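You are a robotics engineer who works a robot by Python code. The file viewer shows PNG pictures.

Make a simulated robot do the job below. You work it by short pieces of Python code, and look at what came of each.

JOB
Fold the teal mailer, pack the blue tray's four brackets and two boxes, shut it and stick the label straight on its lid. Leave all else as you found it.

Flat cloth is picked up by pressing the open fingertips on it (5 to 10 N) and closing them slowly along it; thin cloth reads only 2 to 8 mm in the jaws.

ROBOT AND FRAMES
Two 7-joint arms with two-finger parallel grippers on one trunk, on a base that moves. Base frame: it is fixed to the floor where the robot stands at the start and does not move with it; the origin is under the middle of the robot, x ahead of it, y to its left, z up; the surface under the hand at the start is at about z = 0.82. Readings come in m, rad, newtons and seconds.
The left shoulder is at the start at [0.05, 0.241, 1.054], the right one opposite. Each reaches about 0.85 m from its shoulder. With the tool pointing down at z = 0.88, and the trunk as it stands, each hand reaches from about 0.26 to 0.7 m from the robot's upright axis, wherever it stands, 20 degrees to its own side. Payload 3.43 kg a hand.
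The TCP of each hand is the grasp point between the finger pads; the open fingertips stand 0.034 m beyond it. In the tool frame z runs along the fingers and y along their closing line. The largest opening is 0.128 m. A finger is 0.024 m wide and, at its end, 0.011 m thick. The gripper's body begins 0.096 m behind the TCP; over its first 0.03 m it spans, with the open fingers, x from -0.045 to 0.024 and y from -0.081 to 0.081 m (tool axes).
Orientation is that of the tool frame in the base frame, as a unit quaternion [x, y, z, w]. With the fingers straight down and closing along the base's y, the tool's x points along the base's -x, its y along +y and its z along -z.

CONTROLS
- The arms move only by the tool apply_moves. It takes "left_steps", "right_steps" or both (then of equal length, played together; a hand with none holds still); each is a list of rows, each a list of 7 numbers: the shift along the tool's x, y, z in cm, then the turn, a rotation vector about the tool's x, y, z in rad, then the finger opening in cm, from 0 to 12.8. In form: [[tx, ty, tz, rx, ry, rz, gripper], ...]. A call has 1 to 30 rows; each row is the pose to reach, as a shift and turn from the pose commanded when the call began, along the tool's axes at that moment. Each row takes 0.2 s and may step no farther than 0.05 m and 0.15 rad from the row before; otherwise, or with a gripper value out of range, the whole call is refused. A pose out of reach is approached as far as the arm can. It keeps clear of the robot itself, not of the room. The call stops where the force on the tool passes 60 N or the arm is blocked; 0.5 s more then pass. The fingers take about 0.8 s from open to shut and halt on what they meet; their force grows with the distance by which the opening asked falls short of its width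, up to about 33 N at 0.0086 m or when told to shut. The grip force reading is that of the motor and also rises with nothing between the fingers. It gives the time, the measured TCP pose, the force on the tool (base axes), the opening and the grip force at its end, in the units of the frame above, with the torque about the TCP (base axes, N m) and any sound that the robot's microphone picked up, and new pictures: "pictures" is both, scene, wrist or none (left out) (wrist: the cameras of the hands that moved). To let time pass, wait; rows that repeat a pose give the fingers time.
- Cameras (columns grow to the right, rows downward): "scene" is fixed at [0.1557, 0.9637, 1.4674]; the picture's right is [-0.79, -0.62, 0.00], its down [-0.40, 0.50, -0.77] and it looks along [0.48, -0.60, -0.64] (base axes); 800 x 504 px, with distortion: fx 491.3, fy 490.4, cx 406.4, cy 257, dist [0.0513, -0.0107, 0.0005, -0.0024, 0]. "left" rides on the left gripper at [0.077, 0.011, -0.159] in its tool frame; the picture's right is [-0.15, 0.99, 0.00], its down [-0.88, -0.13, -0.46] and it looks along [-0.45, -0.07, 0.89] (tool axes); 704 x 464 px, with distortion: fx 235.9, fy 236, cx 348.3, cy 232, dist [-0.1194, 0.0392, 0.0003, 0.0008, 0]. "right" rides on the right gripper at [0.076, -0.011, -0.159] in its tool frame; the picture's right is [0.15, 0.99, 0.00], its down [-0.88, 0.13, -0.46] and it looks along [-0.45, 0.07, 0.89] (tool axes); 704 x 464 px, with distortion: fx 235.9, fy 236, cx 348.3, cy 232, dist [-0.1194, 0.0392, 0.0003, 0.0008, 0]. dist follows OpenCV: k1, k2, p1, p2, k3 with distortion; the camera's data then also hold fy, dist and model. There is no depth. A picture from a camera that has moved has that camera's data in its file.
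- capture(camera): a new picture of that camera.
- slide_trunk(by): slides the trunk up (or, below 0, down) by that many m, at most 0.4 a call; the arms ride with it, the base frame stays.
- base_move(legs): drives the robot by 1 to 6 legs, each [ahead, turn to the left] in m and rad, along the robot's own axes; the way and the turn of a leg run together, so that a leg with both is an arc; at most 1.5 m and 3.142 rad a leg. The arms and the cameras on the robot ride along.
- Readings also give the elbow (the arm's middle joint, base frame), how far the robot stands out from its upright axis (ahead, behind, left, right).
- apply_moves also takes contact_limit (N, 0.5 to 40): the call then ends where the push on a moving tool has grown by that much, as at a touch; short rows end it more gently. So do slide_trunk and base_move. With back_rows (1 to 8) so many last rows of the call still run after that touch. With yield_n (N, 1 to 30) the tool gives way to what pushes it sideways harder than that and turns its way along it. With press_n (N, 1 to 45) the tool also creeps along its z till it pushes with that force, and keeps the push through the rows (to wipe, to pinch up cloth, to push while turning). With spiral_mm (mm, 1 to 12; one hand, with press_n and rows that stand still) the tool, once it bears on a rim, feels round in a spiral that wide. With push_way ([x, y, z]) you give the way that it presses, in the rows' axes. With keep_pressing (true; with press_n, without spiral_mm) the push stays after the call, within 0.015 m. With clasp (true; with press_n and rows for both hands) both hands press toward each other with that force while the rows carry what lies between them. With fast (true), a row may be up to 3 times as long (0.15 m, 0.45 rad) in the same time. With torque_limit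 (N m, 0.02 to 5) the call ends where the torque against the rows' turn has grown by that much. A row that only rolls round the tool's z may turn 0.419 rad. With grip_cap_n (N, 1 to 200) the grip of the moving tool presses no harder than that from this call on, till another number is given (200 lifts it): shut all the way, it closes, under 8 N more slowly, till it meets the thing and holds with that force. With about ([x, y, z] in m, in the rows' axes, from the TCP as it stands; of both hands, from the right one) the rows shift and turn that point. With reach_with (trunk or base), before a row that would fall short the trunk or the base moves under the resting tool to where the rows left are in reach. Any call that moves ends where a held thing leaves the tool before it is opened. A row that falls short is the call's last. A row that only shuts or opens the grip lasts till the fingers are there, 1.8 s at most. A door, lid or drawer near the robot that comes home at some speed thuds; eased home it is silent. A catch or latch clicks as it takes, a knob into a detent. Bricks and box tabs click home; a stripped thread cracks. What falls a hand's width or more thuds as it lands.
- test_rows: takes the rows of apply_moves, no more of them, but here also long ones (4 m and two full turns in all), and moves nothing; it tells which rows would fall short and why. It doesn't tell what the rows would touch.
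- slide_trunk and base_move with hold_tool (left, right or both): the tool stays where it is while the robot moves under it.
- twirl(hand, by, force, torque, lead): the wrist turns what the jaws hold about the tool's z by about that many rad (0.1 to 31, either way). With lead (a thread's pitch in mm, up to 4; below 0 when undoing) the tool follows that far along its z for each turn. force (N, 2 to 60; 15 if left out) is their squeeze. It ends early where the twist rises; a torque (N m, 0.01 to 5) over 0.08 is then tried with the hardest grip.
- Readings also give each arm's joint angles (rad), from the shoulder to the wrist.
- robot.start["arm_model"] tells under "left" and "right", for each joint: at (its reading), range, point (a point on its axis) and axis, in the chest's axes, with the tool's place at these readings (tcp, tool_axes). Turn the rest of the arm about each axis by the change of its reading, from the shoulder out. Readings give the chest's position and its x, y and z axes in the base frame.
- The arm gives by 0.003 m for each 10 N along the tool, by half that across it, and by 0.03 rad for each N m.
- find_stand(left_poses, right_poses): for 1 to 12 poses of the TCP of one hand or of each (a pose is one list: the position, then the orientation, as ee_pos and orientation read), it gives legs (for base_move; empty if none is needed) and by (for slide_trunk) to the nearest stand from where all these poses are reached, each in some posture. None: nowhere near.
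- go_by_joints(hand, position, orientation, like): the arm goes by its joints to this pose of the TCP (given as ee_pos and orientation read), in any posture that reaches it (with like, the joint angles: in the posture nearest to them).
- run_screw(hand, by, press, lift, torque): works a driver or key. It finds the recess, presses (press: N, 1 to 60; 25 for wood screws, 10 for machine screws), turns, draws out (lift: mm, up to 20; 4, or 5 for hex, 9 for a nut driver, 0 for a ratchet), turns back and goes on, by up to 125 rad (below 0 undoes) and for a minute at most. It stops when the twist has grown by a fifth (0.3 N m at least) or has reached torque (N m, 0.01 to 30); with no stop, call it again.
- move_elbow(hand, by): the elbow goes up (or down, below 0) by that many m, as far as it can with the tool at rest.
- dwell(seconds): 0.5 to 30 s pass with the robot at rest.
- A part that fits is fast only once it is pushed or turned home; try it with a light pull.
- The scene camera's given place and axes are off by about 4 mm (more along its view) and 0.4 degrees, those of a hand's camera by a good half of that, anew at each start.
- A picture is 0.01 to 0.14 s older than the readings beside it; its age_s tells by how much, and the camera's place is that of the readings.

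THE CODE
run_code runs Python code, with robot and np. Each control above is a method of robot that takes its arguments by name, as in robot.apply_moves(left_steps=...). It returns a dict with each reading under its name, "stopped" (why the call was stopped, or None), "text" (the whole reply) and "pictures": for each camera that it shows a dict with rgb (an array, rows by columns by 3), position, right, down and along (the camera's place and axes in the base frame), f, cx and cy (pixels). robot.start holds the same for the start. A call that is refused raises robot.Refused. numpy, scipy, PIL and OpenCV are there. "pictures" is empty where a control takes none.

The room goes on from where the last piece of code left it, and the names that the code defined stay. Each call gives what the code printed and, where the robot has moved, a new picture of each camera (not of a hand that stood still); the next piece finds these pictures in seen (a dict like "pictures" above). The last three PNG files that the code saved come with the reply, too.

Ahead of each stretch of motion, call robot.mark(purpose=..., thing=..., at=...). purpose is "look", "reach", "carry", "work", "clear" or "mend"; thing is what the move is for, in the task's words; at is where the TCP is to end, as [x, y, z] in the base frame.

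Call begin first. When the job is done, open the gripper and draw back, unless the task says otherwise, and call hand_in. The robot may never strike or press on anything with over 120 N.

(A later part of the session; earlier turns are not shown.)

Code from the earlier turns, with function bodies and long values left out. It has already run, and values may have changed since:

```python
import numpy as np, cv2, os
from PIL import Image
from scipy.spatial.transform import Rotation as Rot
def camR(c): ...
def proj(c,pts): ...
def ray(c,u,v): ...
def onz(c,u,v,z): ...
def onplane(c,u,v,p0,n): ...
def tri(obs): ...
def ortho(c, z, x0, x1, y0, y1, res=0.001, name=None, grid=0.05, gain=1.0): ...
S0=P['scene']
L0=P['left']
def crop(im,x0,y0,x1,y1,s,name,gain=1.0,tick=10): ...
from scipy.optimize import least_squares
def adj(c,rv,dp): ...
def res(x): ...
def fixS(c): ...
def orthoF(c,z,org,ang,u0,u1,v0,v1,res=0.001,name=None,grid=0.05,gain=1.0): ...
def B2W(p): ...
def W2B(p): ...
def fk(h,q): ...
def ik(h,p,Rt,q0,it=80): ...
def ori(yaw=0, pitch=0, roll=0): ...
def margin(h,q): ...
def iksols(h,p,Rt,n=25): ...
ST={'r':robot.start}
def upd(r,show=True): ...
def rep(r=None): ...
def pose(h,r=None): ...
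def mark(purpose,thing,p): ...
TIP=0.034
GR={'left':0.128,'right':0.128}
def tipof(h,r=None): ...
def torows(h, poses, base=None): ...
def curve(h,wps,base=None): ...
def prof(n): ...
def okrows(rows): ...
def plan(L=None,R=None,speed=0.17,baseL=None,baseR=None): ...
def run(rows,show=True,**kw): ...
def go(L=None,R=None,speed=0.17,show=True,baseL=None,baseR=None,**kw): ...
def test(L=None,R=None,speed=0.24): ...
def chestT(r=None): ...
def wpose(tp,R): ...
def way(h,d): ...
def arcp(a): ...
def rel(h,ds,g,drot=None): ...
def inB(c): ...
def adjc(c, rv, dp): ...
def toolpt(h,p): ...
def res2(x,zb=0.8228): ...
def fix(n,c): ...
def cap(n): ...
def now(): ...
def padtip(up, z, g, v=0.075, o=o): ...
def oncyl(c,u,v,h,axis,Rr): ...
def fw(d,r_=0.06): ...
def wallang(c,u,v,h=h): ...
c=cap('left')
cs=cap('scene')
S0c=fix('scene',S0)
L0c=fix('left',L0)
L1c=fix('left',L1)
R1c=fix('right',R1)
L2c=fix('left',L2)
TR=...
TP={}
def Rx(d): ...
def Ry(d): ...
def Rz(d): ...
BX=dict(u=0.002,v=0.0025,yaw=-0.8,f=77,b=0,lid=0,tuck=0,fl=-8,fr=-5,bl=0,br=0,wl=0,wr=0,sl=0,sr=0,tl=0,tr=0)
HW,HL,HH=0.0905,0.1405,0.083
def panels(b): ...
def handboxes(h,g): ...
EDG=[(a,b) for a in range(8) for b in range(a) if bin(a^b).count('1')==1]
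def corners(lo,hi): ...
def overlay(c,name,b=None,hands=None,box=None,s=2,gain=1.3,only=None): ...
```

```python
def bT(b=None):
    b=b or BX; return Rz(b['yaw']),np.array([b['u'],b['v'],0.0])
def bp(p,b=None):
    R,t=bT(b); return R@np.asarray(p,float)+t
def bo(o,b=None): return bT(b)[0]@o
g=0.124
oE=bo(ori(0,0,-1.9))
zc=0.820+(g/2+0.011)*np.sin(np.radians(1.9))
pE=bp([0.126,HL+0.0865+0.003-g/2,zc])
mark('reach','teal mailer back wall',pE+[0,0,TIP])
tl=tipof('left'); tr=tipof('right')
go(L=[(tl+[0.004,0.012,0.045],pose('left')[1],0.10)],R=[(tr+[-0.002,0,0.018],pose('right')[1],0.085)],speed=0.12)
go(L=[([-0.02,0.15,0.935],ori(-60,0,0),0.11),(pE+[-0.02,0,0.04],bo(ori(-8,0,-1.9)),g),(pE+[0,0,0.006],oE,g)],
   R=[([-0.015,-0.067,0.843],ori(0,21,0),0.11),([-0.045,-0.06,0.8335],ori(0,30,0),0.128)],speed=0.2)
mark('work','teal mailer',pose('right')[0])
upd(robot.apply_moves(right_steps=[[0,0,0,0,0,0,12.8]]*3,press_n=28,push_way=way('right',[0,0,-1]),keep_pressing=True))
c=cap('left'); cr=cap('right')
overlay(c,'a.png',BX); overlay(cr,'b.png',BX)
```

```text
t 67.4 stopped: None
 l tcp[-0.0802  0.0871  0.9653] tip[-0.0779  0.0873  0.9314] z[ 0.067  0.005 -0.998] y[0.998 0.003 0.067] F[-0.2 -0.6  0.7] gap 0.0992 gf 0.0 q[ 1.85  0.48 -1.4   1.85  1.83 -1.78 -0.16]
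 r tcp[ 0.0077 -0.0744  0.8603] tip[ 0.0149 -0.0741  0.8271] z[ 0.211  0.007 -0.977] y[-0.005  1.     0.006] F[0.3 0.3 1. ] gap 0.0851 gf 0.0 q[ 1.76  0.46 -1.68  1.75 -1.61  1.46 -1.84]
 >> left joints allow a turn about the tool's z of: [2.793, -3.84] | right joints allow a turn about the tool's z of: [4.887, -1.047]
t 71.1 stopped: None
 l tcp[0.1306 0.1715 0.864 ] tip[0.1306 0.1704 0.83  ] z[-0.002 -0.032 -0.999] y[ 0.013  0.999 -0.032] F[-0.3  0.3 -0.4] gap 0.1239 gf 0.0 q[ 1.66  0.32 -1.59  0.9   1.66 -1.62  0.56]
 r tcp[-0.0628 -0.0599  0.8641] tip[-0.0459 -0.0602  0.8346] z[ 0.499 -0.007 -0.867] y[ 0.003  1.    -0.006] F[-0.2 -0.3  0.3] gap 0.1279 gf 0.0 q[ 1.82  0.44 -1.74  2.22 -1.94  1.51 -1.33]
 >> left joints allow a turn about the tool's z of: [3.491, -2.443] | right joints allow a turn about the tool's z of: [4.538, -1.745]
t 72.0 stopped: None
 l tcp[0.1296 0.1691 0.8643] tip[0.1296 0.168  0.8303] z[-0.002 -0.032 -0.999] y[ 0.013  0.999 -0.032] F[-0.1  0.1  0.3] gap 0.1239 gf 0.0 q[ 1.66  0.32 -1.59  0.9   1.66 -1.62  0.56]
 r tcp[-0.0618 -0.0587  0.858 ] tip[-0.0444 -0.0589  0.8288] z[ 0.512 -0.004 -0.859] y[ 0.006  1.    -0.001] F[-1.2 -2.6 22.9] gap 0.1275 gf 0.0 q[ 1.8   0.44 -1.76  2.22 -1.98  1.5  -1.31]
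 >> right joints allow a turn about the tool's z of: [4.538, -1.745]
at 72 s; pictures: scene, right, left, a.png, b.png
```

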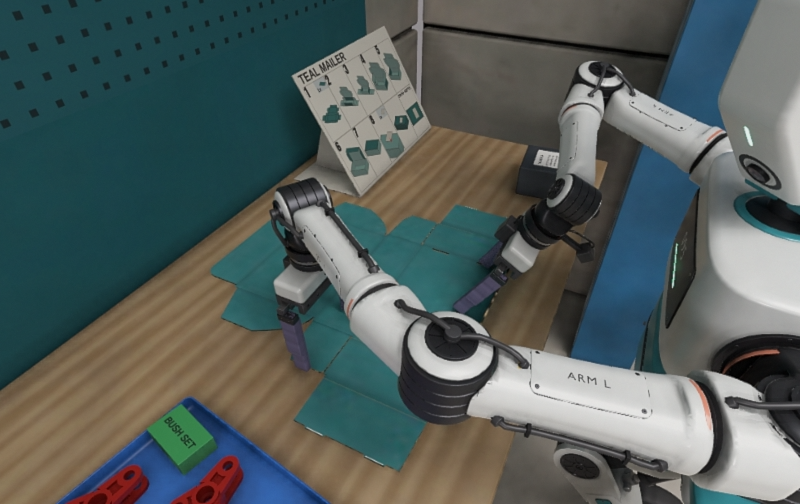

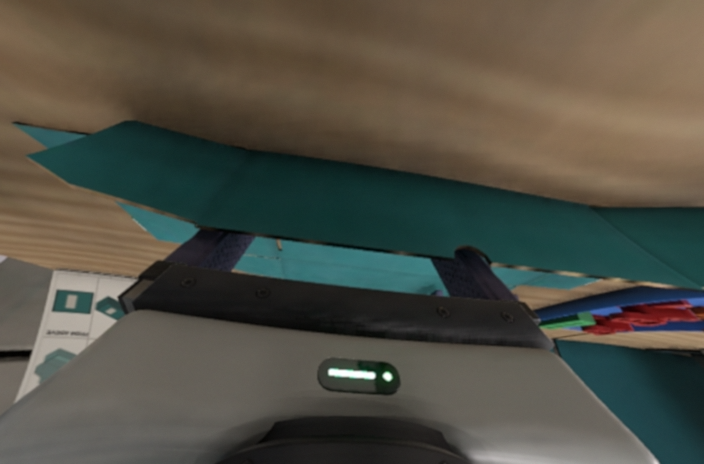

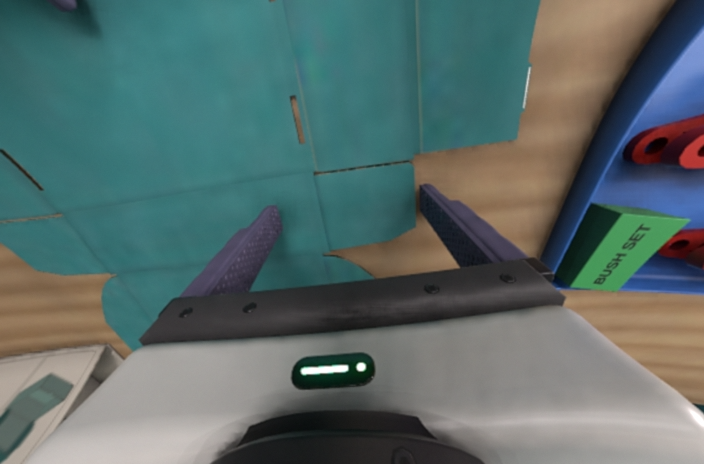

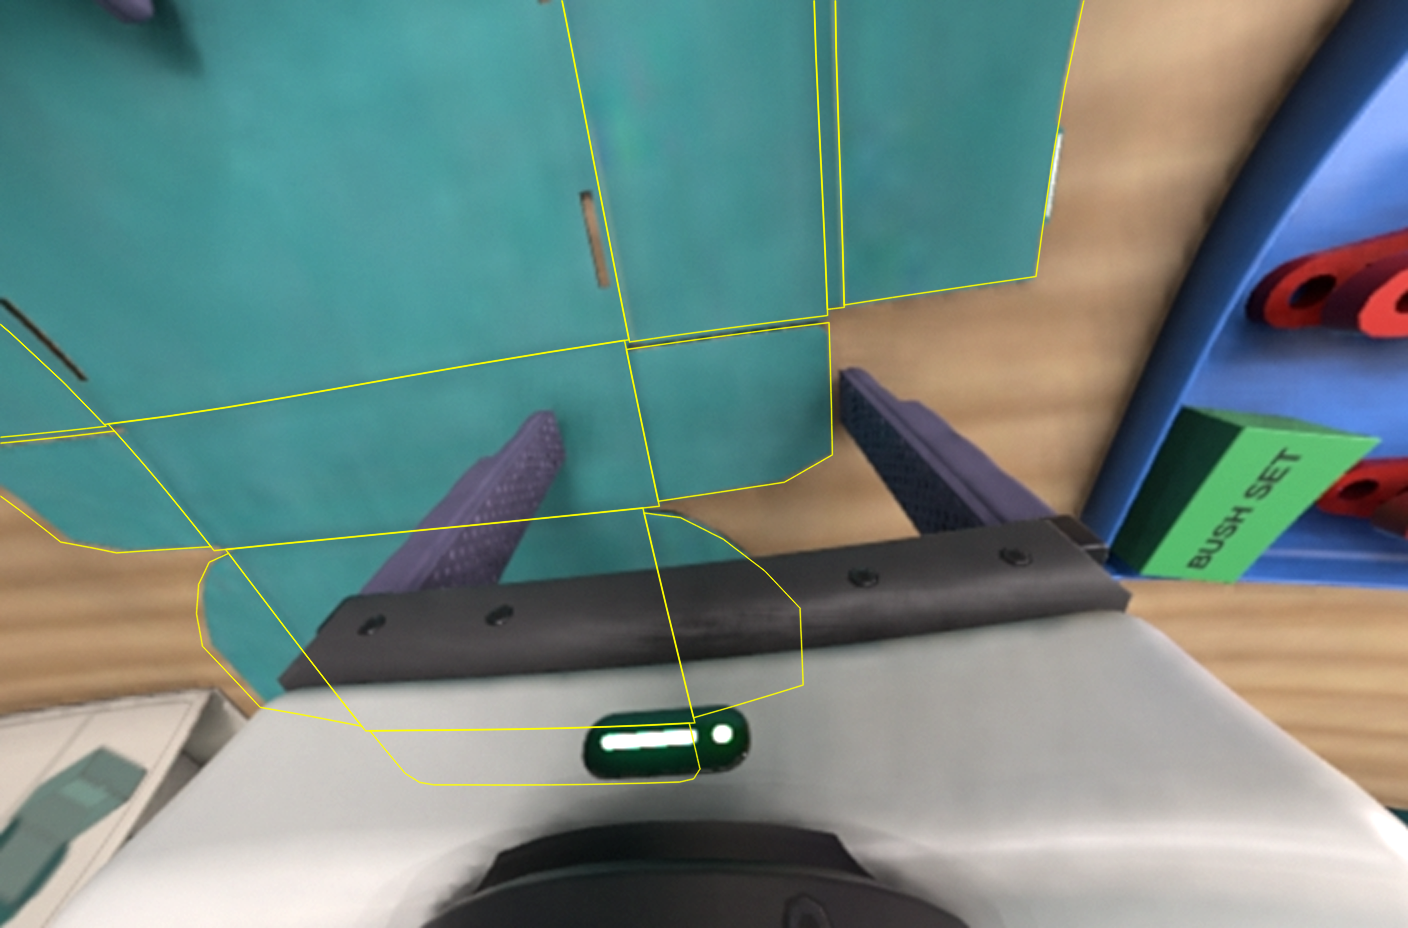

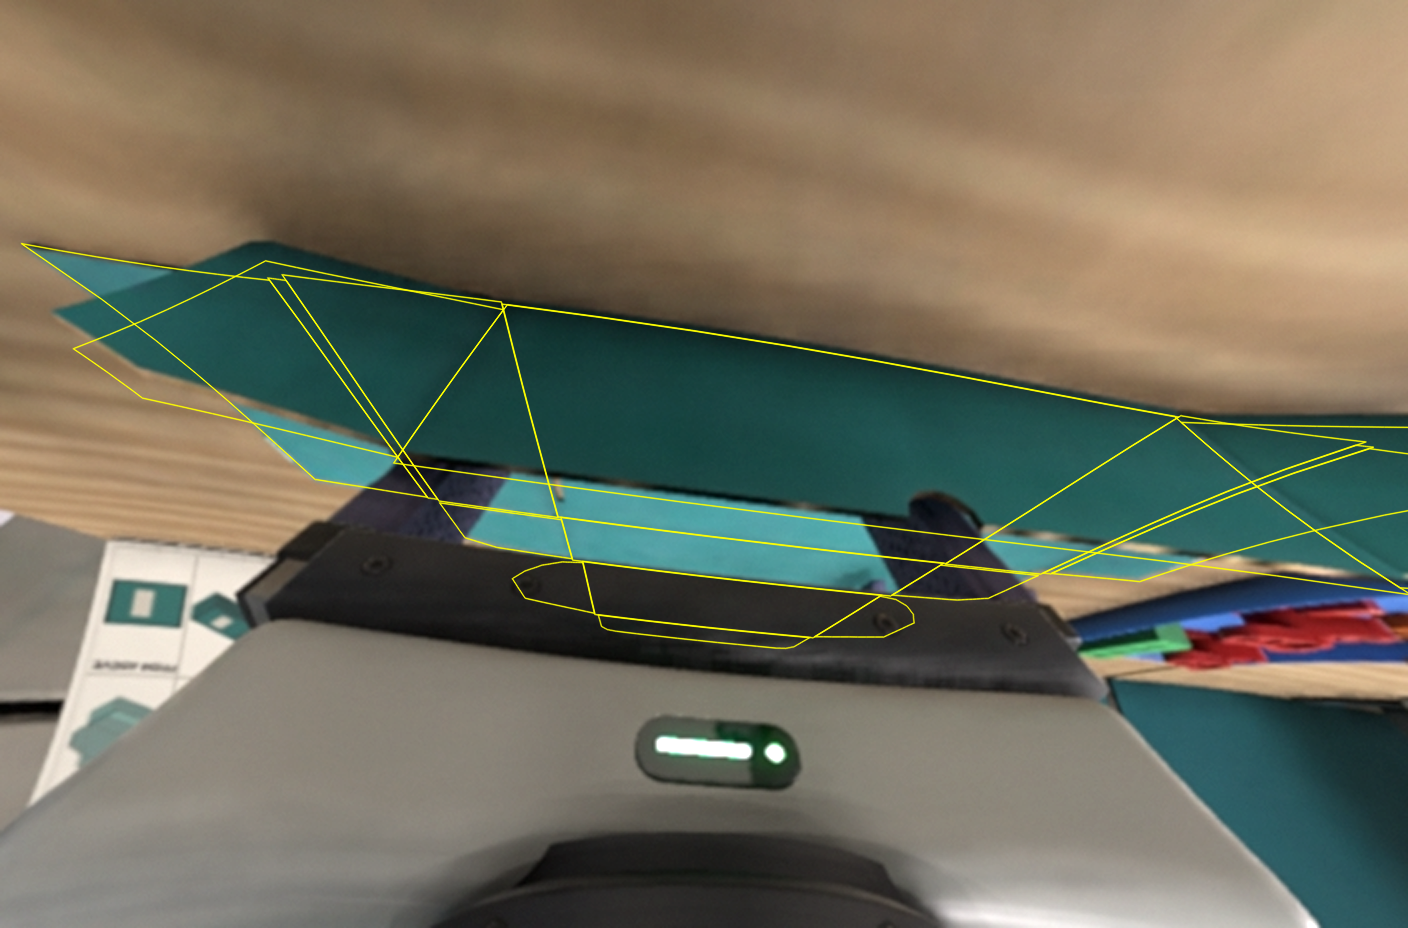

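```python
mark('reach','teal mailer back left ear',pE+[0,-0.005,TIP])
go(L=[(pE+[0,0,-0.004],oE,g)],speed=0.018,contact_limit=2.5)
run({'left':rel('left',[[0,-0.004,0],[0,-0.008,0],[0,-0.008,0]],g)})
```

```text
t 73.6 stopped: stopped in row 5 (left hand): the force on the tool changed by as much as was asked; the commanded pose now lies on the row's line, as far along as the tool got
 l tcp[0.1302 0.1718 0.8554] tip[0.1301 0.1707 0.8214] z[-0.002 -0.032 -0.999] y[ 0.011  0.999 -0.032] F[ 0.8 -0.1 -0.1] gap 0.1239 gf 0.0 q[ 1.65  0.32 -1.59  0.9   1.65 -1.6   0.56]
 r tcp[-0.062  -0.0587  0.8578] tip[-0.0444 -0.0588  0.8287] z[ 0.517 -0.002 -0.856] y[0.005 1.    0.001] F[-3.5 -4.  28. ] gap 0.1275 gf 0.1 q[ 1.8   0.44 -1.76  2.23 -1.99  1.5  -1.3 ]
 >> left joints allow a turn about the tool's z of: [3.491, -2.443] | stopped in row 5 (left hand): the force on the tool changed by as much as was asked; the commanded pose now lies on the row's line, as far along as the tool got
t 74.2 stopped: None
 l tcp[0.1313 0.1675 0.8552] tip[0.1316 0.1667 0.8212] z[ 0.009 -0.025 -1.   ] y[ 0.011  1.    -0.025] F[2.2 6.1 1.6] gap 0.1249 gf 3.5 q[ 1.65  0.32 -1.59  0.91  1.64 -1.6   0.58]
 r tcp[-0.062  -0.0587  0.8578] tip[-0.0444 -0.0588  0.8287] z[ 0.517 -0.002 -0.856] y[0.005 1.    0.001] F[-2.8 -5.9 28.2] gap 0.1275 gf 0.1 q[ 1.8   0.44 -1.76  2.23 -1.99  1.5  -1.3 ]
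 >> left joints allow a turn about the tool's z of: [3.491, -2.443]
at 74 s; pictures: scene, left
```

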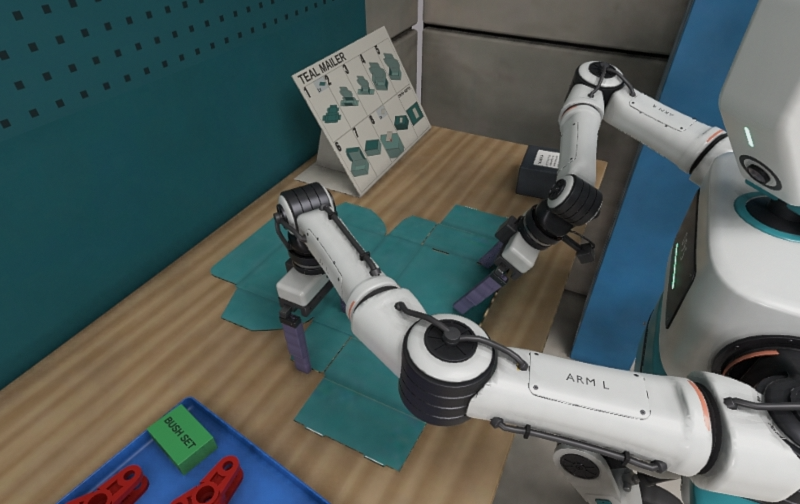

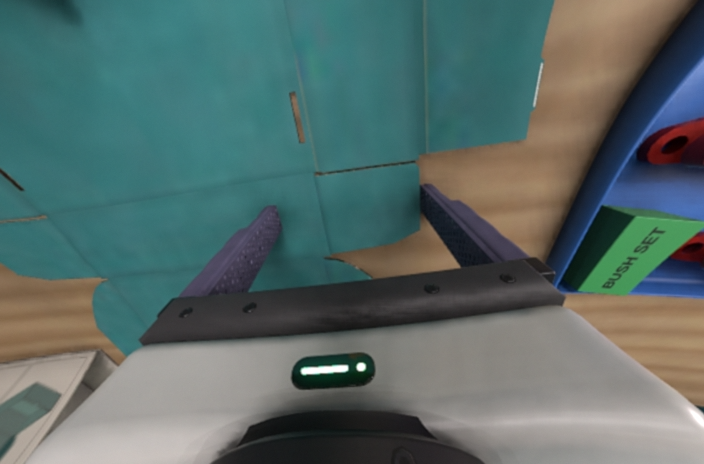

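```python
Rr=0.0865
ds=[Rz(BX['yaw'])@[0,-(Rr*(1-np.cos(a))-0.002*np.sin(a)),Rr*np.sin(a)+0.002*(1-np.cos(a))] for a in np.radians([1.5,5,10,17,24,31,37,42,45])]
mark('work','teal mailer back left ear',pose('left')[0]+ds[-1])
run({'left':rel('left',ds,g)})
c=cap('left'); cs=cap('scene')
overlay(c,'a.png',dict(BX,bl=45),box=(250,100,480,290),s=5); overlay(cs,'b.png',dict(BX,bl=45),box=(240,280,400,420),s=6)
```

```text
t 76.3 stopped: None
 l tcp[0.1311 0.142  0.9185] tip[0.1313 0.1412 0.8845] z[ 0.005 -0.025 -1.   ] y[ 0.007  1.    -0.025] F[0.9 4.1 2.4] gap 0.1243 gf 1.8 q[ 1.74  0.22 -1.54  0.8   1.66 -1.72  0.58]
 r tcp[-0.0619 -0.0587  0.8578] tip[-0.0443 -0.0588  0.8287] z[ 0.517 -0.002 -0.856] y[0.005 1.    0.001] F[-2.7 -4.1 28.2] gap 0.1275 gf 0.1 q[ 1.8   0.44 -1.76  2.23 -1.99  1.5  -1.3 ]
 >> left joints allow a turn about the tool's z of: [3.491, -2.443]
at 76 s; pictures: scene, left, a.png, b.png
```

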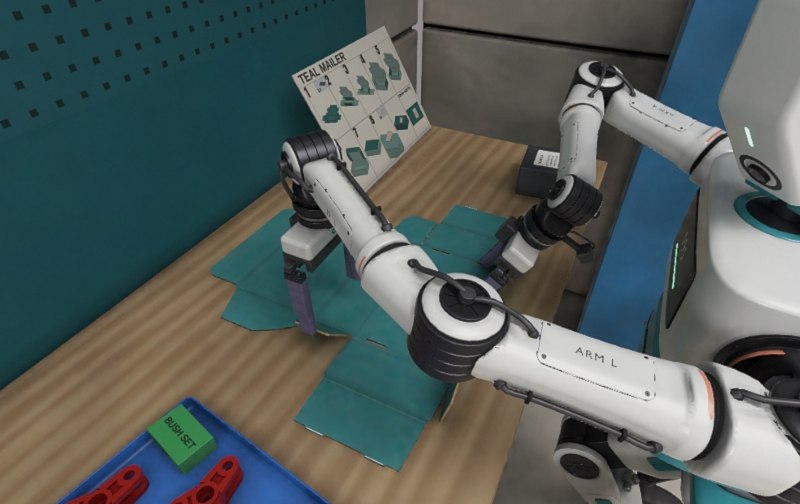

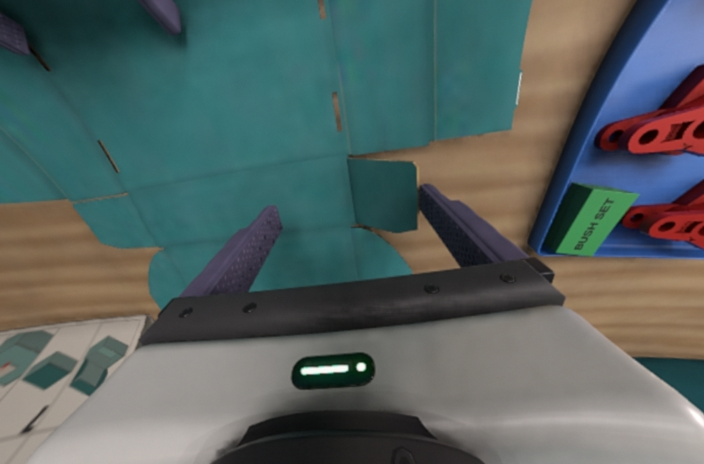

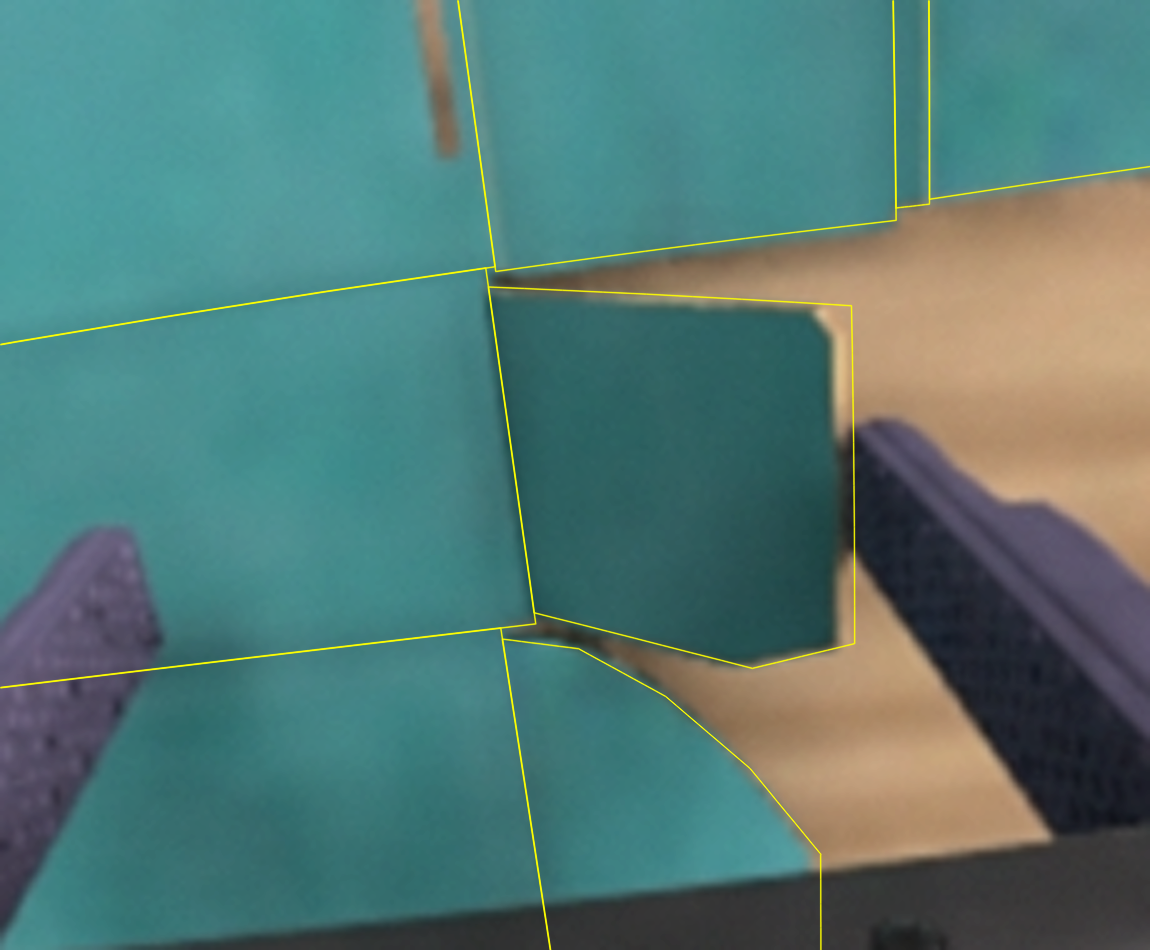

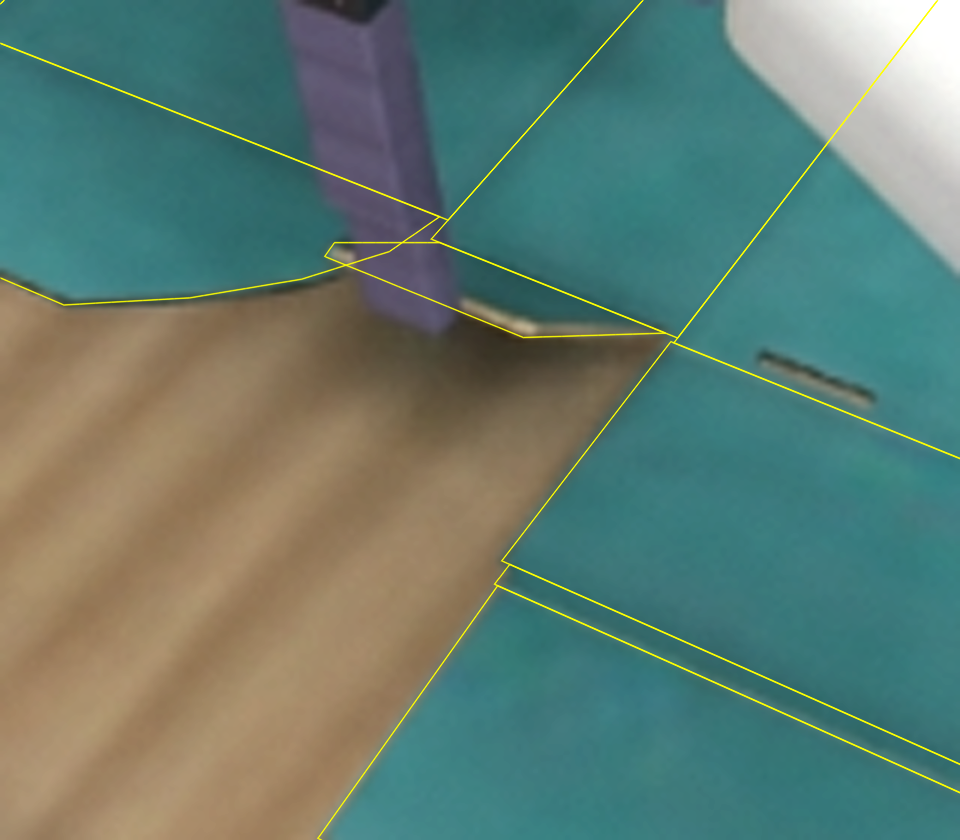

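```python
def boxpts(lo,hi,step=0.006):
    ax=[np.linspace(a,b,max(2,int(np.ceil((b-a)/step))+1)) for a,b in zip(lo,hi)]
    G=np.stack(np.meshgrid(*ax,indexing='ij'),-1).reshape(-1,3)
    return G[((G==np.array(lo))|(G==np.array(hi))).any(1)]
def handboxes(h,g):
    s=1 if h=='left' else -1; B=[]
    for k in(1,-1):
        lo,hi=sorted([k*g/2,k*(g/2+0.011)]); B.append(('tip%+d'%k,[-.012,lo,.008],[.012,hi,.034]))
        lo,hi=sorted([k*g/2,k*(g/2+0.017)]); B.append(('fin%+d'%k,[-.012,lo,-.11],[.012,hi,.008]))
    B+=[('rail',[-.026,-.063,-.115],[.024,.063,-.096]),('house',[-.03,-.06,-.15],[.03,.06,-.11]),('motor',[-.065,-.025,-.16],[-.03,.025,-.11]),
        ('neck',[-.038,-.038,-.21],[.038,.038,-.15]),('wrist',[-.042,-.042,-.278],[.042,.042,-.2]),('cam',[.065,s*.011-.016,-.19],[.105,s*.011+.016,-.152])]
    return B
def polyd(Q,poly):
    Pp=np.array(poly,float); ctr_=Pp.mean(0); d=np.full(len(Q),-1.)
    dm=np.full(len(Q),9.); inside=np.ones(len(Q),bool)
    for i in range(len(Pp)):
        a,b=Pp[i],Pp[(i+1)%len(Pp)]; e=b-a; n=np.array([e[1],-e[0]]); n*=np.sign(n@(a-ctr_))
        inside&=((Q-a)@n<=0); t=np.clip((Q-a)@e/(e@e),0,1); dm=np.minimum(dm,np.linalg.norm(Q-a-t[:,None]*e,axis=1))
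    return np.where(inside,0,dm)
TRAY=[(-0.172,0.42),(0.237,0.356),(0.272,0.578),(-0.137,0.643)]
def clear(h,tp,R,g,b=None,thr=0.012,skip=()):
    p=np.asarray(tp)-TIP*R[:,2]; out=[]; PN=panels(b) if b else {}
    for nm,lo,hi in handboxes(h,g):
        Q=boxpts(lo,hi)@R.T+p
        d=Q[:,2].min()-0.82
        if d<thr: out.append((nm,'table',round(d*1000)))
        d=np.hypot(polyd(Q[:,:2],TRAY),np.maximum(Q[:,2]-0.863,0)).min()
        if d<thr: out.append((nm,'tray',round(d*1000)))
        for k,(Rp,t,poly) in PN.items():
            if k in skip: continue
            L_=(Q-t)@Rp; d=np.hypot(polyd(L_[:,:2],poly),np.maximum(np.abs(L_[:,2]+0.0015)-0.0015,0)).min()
            if d<thr: out.append((nm,k,round(d*1000)))
    return out
def reachq(h,tp,R,q0=None):
    cp_,cR=chestT(); q0=ST['r'][h+'_joint angles'] if q0 is None else q0
    return ik(h,cR.T@(np.asarray(tp)-TIP*R[:,2]-cp_),cR.T@R,q0)
def fork(th,ph,al,r_,s_,g,thh=None,b=None):
    # lower pad's end at radius r_ along the back wall, s_ along the left ear; the hand is turned as for wall angle thh
    b=b or BX; T=np.radians
    def fr(th):
        w=np.array([np.cos(T(th)),0,np.sin(T(th))]); n=np.array([-np.sin(T(th)),0,np.cos(T(th))]); v=np.array([0,1.,0])
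        return w,n,np.cos(T(ph))*v+np.sin(T(ph))*n,-np.sin(T(ph))*v+np.cos(T(ph))*n
    w,n,e,m=fr(th); Pe=np.array([HW,HL,0.823])+r_*w+s_*e-0.003*m
    w,n,e,m=fr(th if thh is None else thh)
    z=-(np.cos(T(al))*e+np.sin(T(al))*w); y=-m; R=np.array([np.cross(y,z),y,z]).T
    return (bp(Pe+m*g/2,b),bo(R,b),g)
FK=[(0,47,-6,0.052,0.022,0.06),(0,47,-8,0.055,0.02,0.011),(15,42,-4,0.055,0.02,0.011),(30,35,3,0.056,0.018,0.011),(45,25,12,0.058,0.008,0.012),(60,15,21,0.062,-0.006,0.022),(75,7,27,0.066,-0.014,0.04),(90,0,29,0.069,-0.014,0.065),(110,0,29,0.07,-0.014,0.09,95),(125,0,29,0.071,-0.014,0.1,97),(143,0,29,0.072,-0.014,0.1,100)]
q=None
for f in FK:
    tp,R,g_=fork(*f); q,e=reachq('left',tp,R,q)
    th=f[0]; b=dict(BX,b=th,bl=f[1] if th<130 else -15,lid=0 if th<=125 else 125-th)
    print(f,round(e,4),np.round(q,2),clear('left',tp,R,g_,b,skip=('bl','b')))
print(clear('right',tipof('right'),pose('right')[1],0.128,dict(BX,b=143,lid=-18)))
```

```text
(0, 47, -6, 0.052, 0.022, 0.06) 0.0 [ 1.41  0.59 -1.23  0.98  1.99 -1.35  0.34] [('tip+1', 'table', 9)]
(0, 47, -8, 0.055, 0.02, 0.011) 0.0 [ 1.37  0.63 -1.22  1.    1.98 -1.31  0.31] [('tip+1', 'table', 7)]
(15, 42, -4, 0.055, 0.02, 0.011) 0.0 [ 1.27  0.76 -1.14  1.2   2.02 -1.15  0.15] []
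(30, 35, 3, 0.056, 0.018, 0.011) 0.0 [ 1.18  0.79 -1.05  1.2   2.12 -1.15 -0.15] []
(45, 25, 12, 0.058, 0.008, 0.012) 0.0 [ 1.16  0.7  -0.98  1.04  2.2  -1.3  -0.52] []
(60, 15, 21, 0.062, -0.006, 0.022) 0.0 [ 1.21  0.62 -0.96  0.91  2.2  -1.45 -0.82] [('tip+1', 'lid', 10), ('tip+1', 'wl', 11), ('fin+1', 'wl', 11)]
(75, 7, 27, 0.066, -0.014, 0.04) 0.0 [ 1.2   0.65 -0.94  1.04  2.16 -1.46 -1.01] [('tip+1', 'lid', 3), ('tip+1', 'wl', 2), ('fin+1', 'wl', 1)]
(90, 0, 29, 0.069, -0.014, 0.065) 0.0 [ 1.12  0.76 -0.89  1.27  2.14 -1.4  -1.2 ] [('tip+1', 'lid', 0), ('tip+1', 'wl', 0), ('fin+1', 'lid', 11), ('fin+1', 'wl', 0)]
(110, 0, 29, 0.07, -0.014, 0.09, 95) 0.0001 [ 1.01  0.9  -0.85  1.52  2.15 -1.28 -1.21] [('tip+1', 'lid', 4), ('tip+1', 'wl', 5), ('fin+1', 'wl', 6)]
(125, 0, 29, 0.071, -0.014, 0.1, 97) 0.0 [ 0.93  0.97 -0.83  1.64  2.16 -1.2  -1.23] [('tip+1', 'lid', 6), ('tip+1', 'wl', 8), ('fin+1', 'wl', 9)]
(143, 0, 29, 0.072, -0.014, 0.1, 100) 0.0 [ 0.84  1.03 -0.82  1.74  2.16 -1.12 -1.3 ] [('tip+1', 'lid', 8), ('tip+1', 'wl', 9), ('fin+1', 'wl', 11)]
[('tip+1', 'table', 3), ('tip+1', 'base', 0), ('fin+1', 'f', 3), ('tip-1', 'table', 2), ('tip-1', 'base', 0), ('tip-1', 'sr', 5), ('fin-1', 'f', 4), ('fin-1', 'fr', 5), ('motor', 'lid', 5), ('motor', 'tuck', 4)]
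at 76 s; pictures: none, as the robot has not moved
```

```python
CMD={}
def run(rows,show=True,base=None,**kw):
    b0={h:(base or {}).get(h) or CMD.get(h) or pose(h) for h in rows}
    r=robot.apply_moves(**{h+'_steps':v for h,v in rows.items()},**kw)
    for h,v in rows.items():
        GR[h]=v[-1][6]/100
        if r['stopped'] or 'press_n' in kw or 'yield_n' in kw: CMD[h]=None
        else:
            p0,R0_=b0[h]; CMD[h]=(p0+R0_@np.array(v[-1][:3])/100,R0_@Rot.from_rotvec(v[-1][3:6]).as_matrix())
    return upd(r,show)
def go(L=None,R=None,speed=0.17,show=True,cmd=False,**kw):
    # cmd=True: the hand is in contact, so go on from the commanded pose instead of the measured one
    bs={h:((CMD.get(h) if cmd else None) or pose(h)) for h in('left','right')}
    ps,rows=plan(L,R,speed,bs['left'],bs['right'])
    n=len(next(iter(rows.values())))
    if n<=30: return run(rows,show,base=bs,**kw)
    k=(n+1)//2
    r=run({h:v[:k] for h,v in rows.items()},False,base=bs,**kw)
    if r['stopped']: rep(r); return r
    return run({h:torows(h,v[k:],CMD[h]) for h,v in ps.items()},show,**kw)
CMD['left']=(np.array([0.1299,0.1399,0.9172]),bo(ori(0,0,-1.85)))
C=np.array([0.131,0.2025,0.8838])
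def under(rho,d,g,du=0,al=0):
    R=bo(ori(0,0,-rho))@Ry(al)
    return (C+[du,0,0]+d*R[:,2]-R[:,1]*g/2,R,g)
wp=[under(14,0.003,0.124),under(27,0.013,0.124,0.003),under(37,0.03,0.115,0.009,-3),under(42,0.048,0.09,0.014,-5),fork(*FK[0])]
print([np.round(w[0],3) for w in wp],wp[-2][1][:,2],wp[-1][1][:,2])
mark('reach','teal mailer back left ear',wp[-1][0]-TIP*wp[-1][1][:,2])
go(L=wp,speed=0.1,cmd=True)
c=cap('left'); cs=cap('scene')
overlay(c,'a.png',dict(BX,bl=47),box=(200,80,520,300),s=4); overlay(cs,'b.png',dict(BX,bl=47),box=(240,280,400,420),s=6)
```

```text
[array([0.13 , 0.142, 0.896]), array([0.133, 0.141, 0.9  ]), array([0.141, 0.139, 0.894]), array([0.148, 0.137, 0.878]), array([0.146, 0.136, 0.858])] [ 0.0778 -0.6677 -0.7403] [ 0.095  -0.6797 -0.7273]
t 79.3 stopped: None
 l tcp[0.153  0.1757 0.8877] tip[0.1578 0.1536 0.8623] z[ 0.142 -0.651 -0.746] y[ 0.02   0.755 -0.656] F[17.1 24.4  5.6] gap 0.0618 gf 7.0 q[ 1.42  0.61 -1.2   0.98  1.93 -1.35  0.34]
 r tcp[-0.0661 -0.0616  0.8582] tip[-0.049  -0.0617  0.8288] z[ 0.501 -0.005 -0.865] y[ 0.008  1.    -0.001] F[-12.1 -12.8  27.9] gap 0.1264 gf 0.0 q[ 1.8   0.45 -1.75  2.23 -1.97  1.5  -1.31]
 >> left joints allow a turn about the tool's z of: [3.316, -2.793]
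at 79 s; pictures: scene, right, left, a.png, b.png
```

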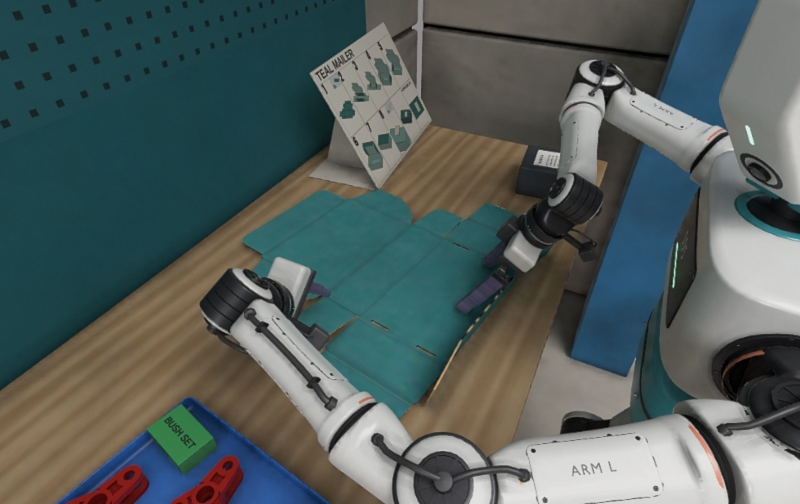

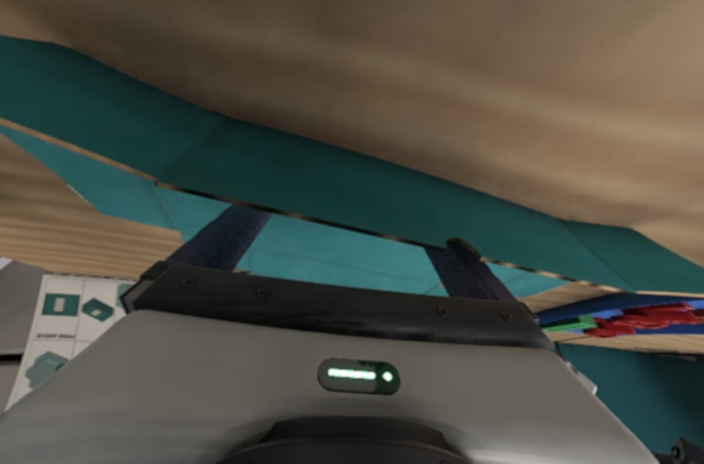

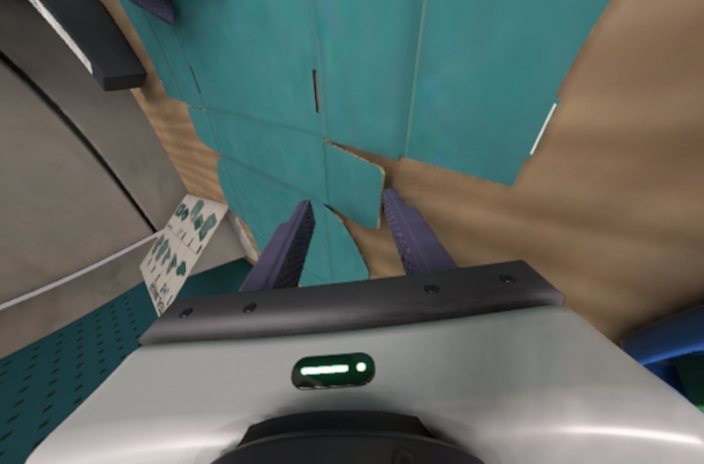

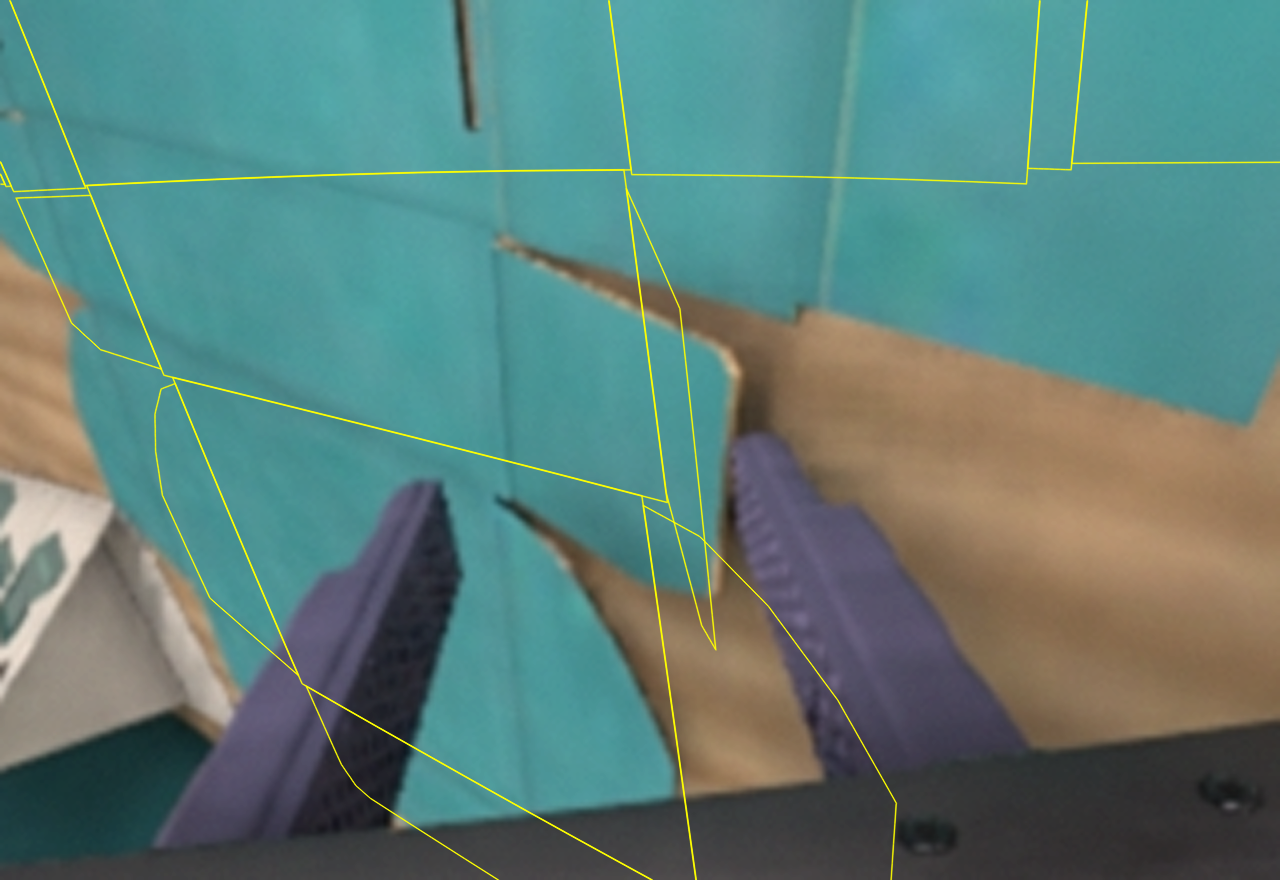

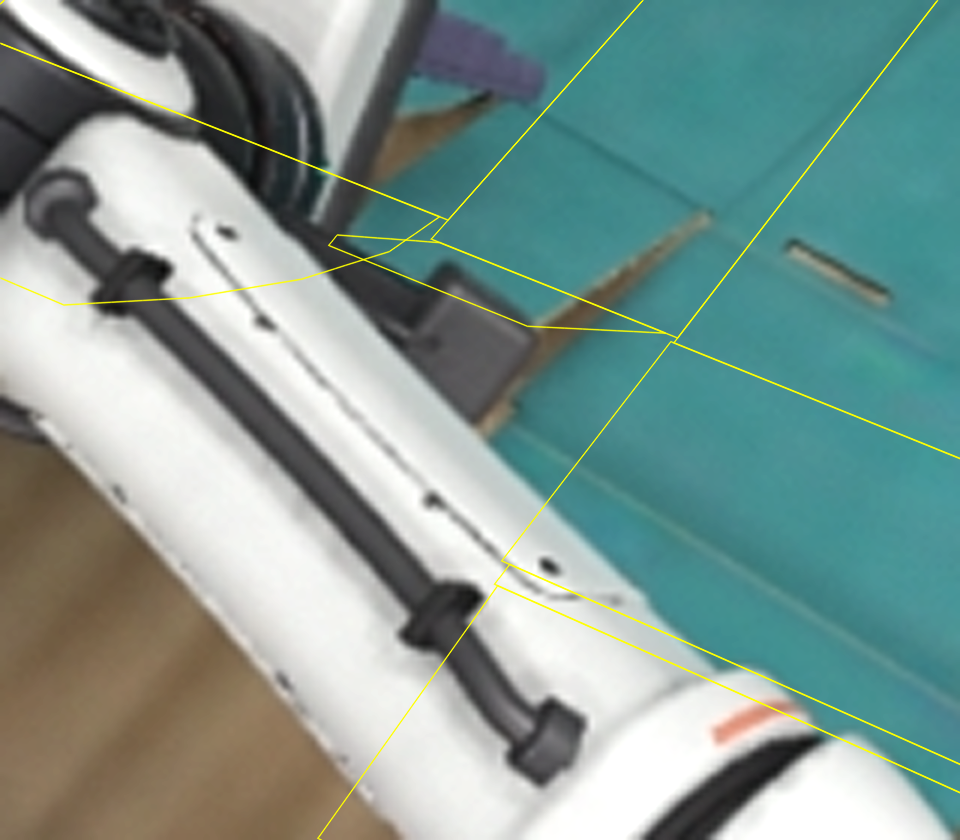

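```python
crop(cs['rgb'],280,15,450,215,6,'a.png',1.3)
crop(cs['rgb'],230,170,540,420,4,'b.png',1.3)
ortho(cs,0.823,-0.24,0.55,-0.75,0.45,0.001,'c.png',gain=1.4);
```

```text
at 79 s; pictures: a.png, b.png, c.png
```

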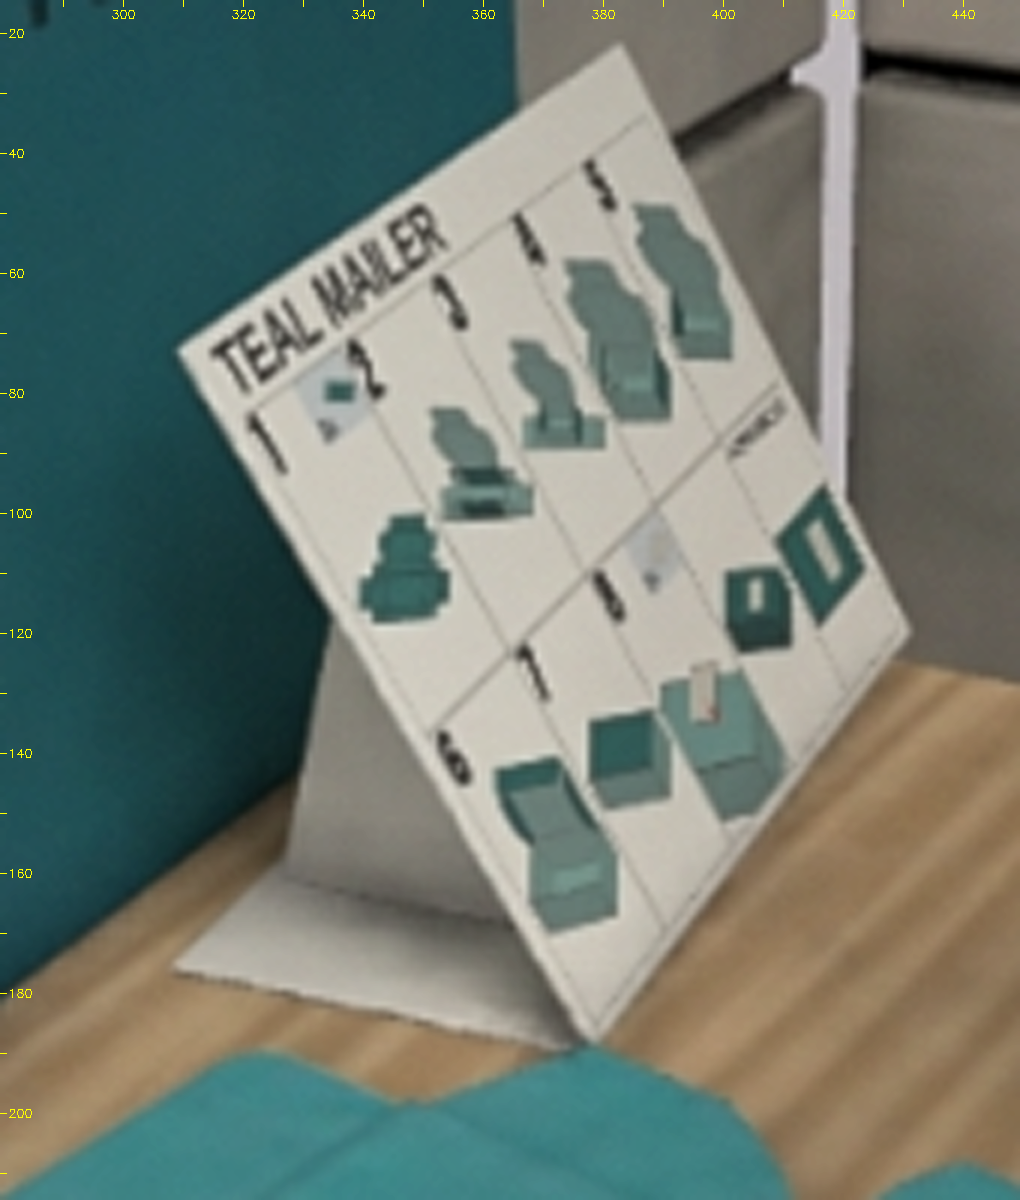

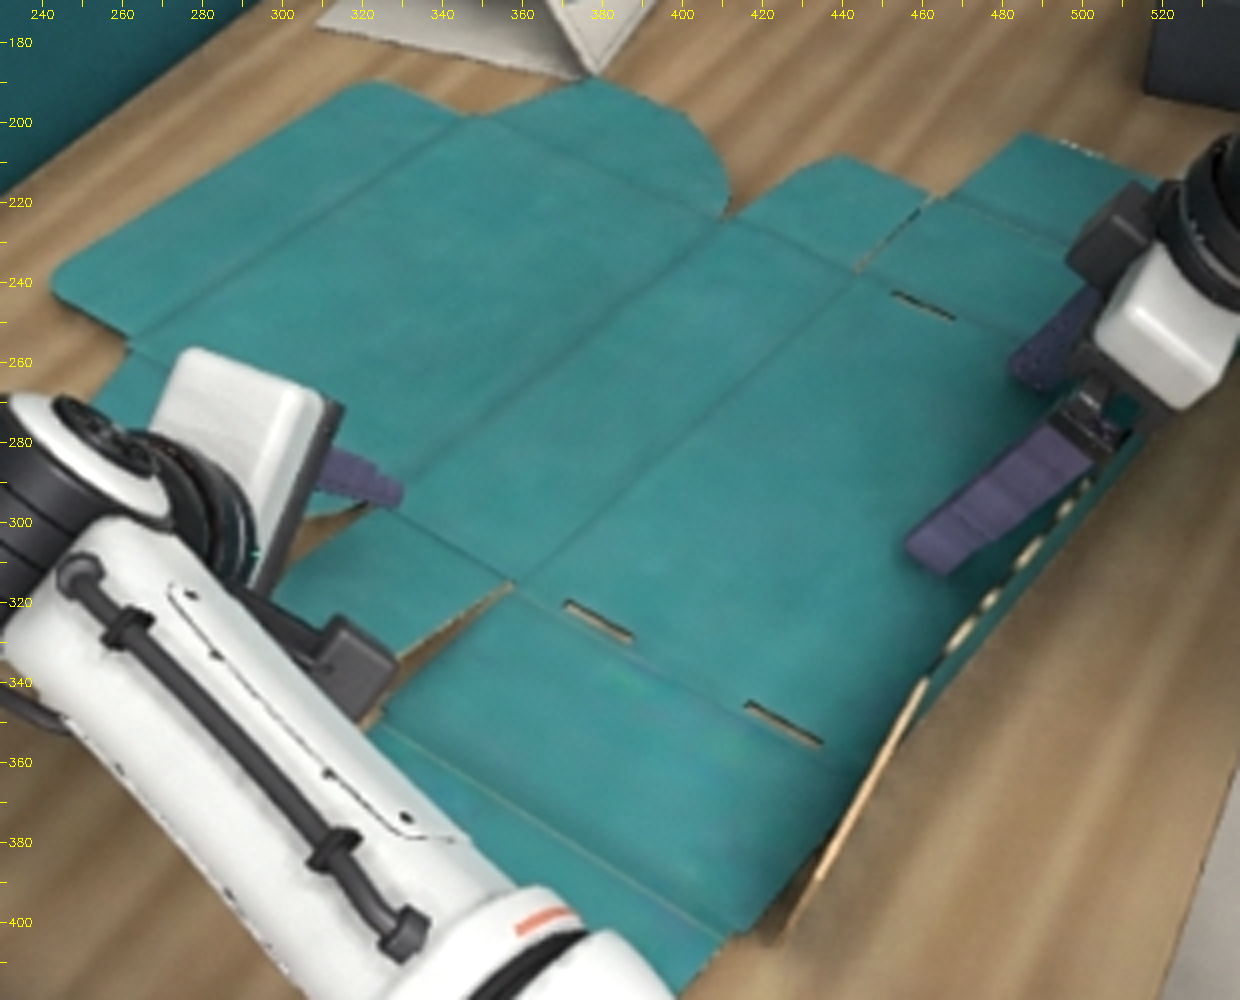

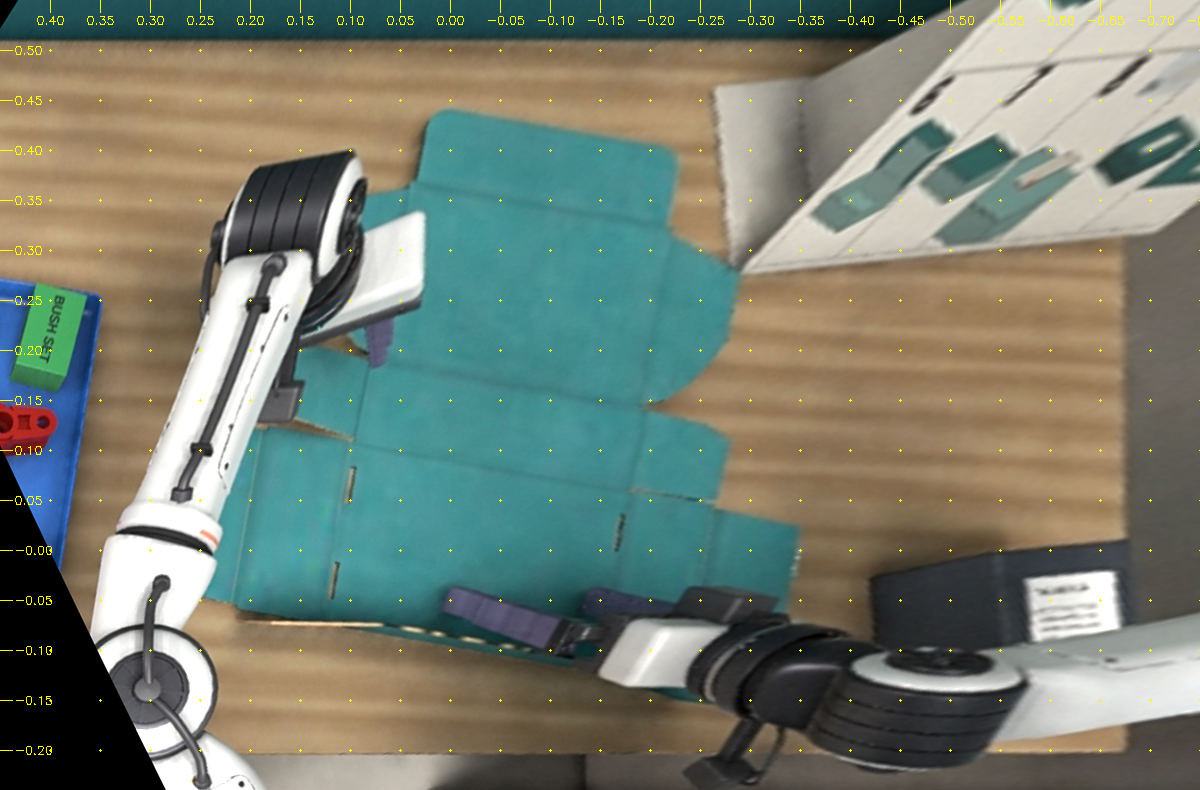

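```python
oF=fork(0,47,-6,0.052,0.022,0.06)[1]
pre=fork(0,47,-6,0.052,0.022,0.06)[0].copy(); pre=np.array([0.135,0.225,0.868])
mark('mend','teal mailer',pre-TIP*oF[:,2])
go(L=[([0.155,0.175,0.868],oF,0.06),(pre,oF,0.06)],speed=0.1,cmd=True)
cs=cap('scene'); c=cap('left')
def fitblank(obs,b0=None,free=('u','v','yaw')):
    # obs: (camera, panel, (x,y) in panel coords, pixel)
    b0=dict(b0 or BX)
    def rs(x):
        b=dict(b0,**dict(zip(free,x))); PN=panels(b)
        return np.concatenate([proj(c_,PN[k][1]+PN[k][0]@[*xy,0][:3])[0]-uv for c_,k,xy,uv in obs])
    s=least_squares(rs,[b0[k] for k in free],x_scale=[0.001 if k in('u','v') else 1 for k in free])
    print(dict(zip(free,np.round(s.x,4))),'res',np.round(s.fun,1))
    return dict(b0,**dict(zip(free,map(float,s.x))))
crop(cs['rgb'],230,170,540,420,4,'b.png',1.3)
```

```text
t 81.5 stopped: None
 l tcp[0.1327 0.2458 0.8921] tip[0.1361 0.2226 0.8675] z[ 0.1   -0.683 -0.724] y[ 0.009  0.728 -0.686] F[-0.4  0.2  0.2] gap 0.0597 gf 0.1 q[ 1.41  0.71 -1.18  0.91  2.03 -1.48  0.2 ]
 r tcp[-0.0643 -0.0595  0.8585] tip[-0.047  -0.0596  0.8292] z[ 0.509 -0.002 -0.861] y[0.009 1.    0.003] F[-8.4 -4.6 28.2] gap 0.1273 gf 0.0 q[ 1.8   0.44 -1.75  2.23 -1.98  1.51 -1.3 ]
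 >> left joints allow a turn about the tool's z of: [3.142, -2.967]
at 82 s; pictures: scene, left, b.png
```

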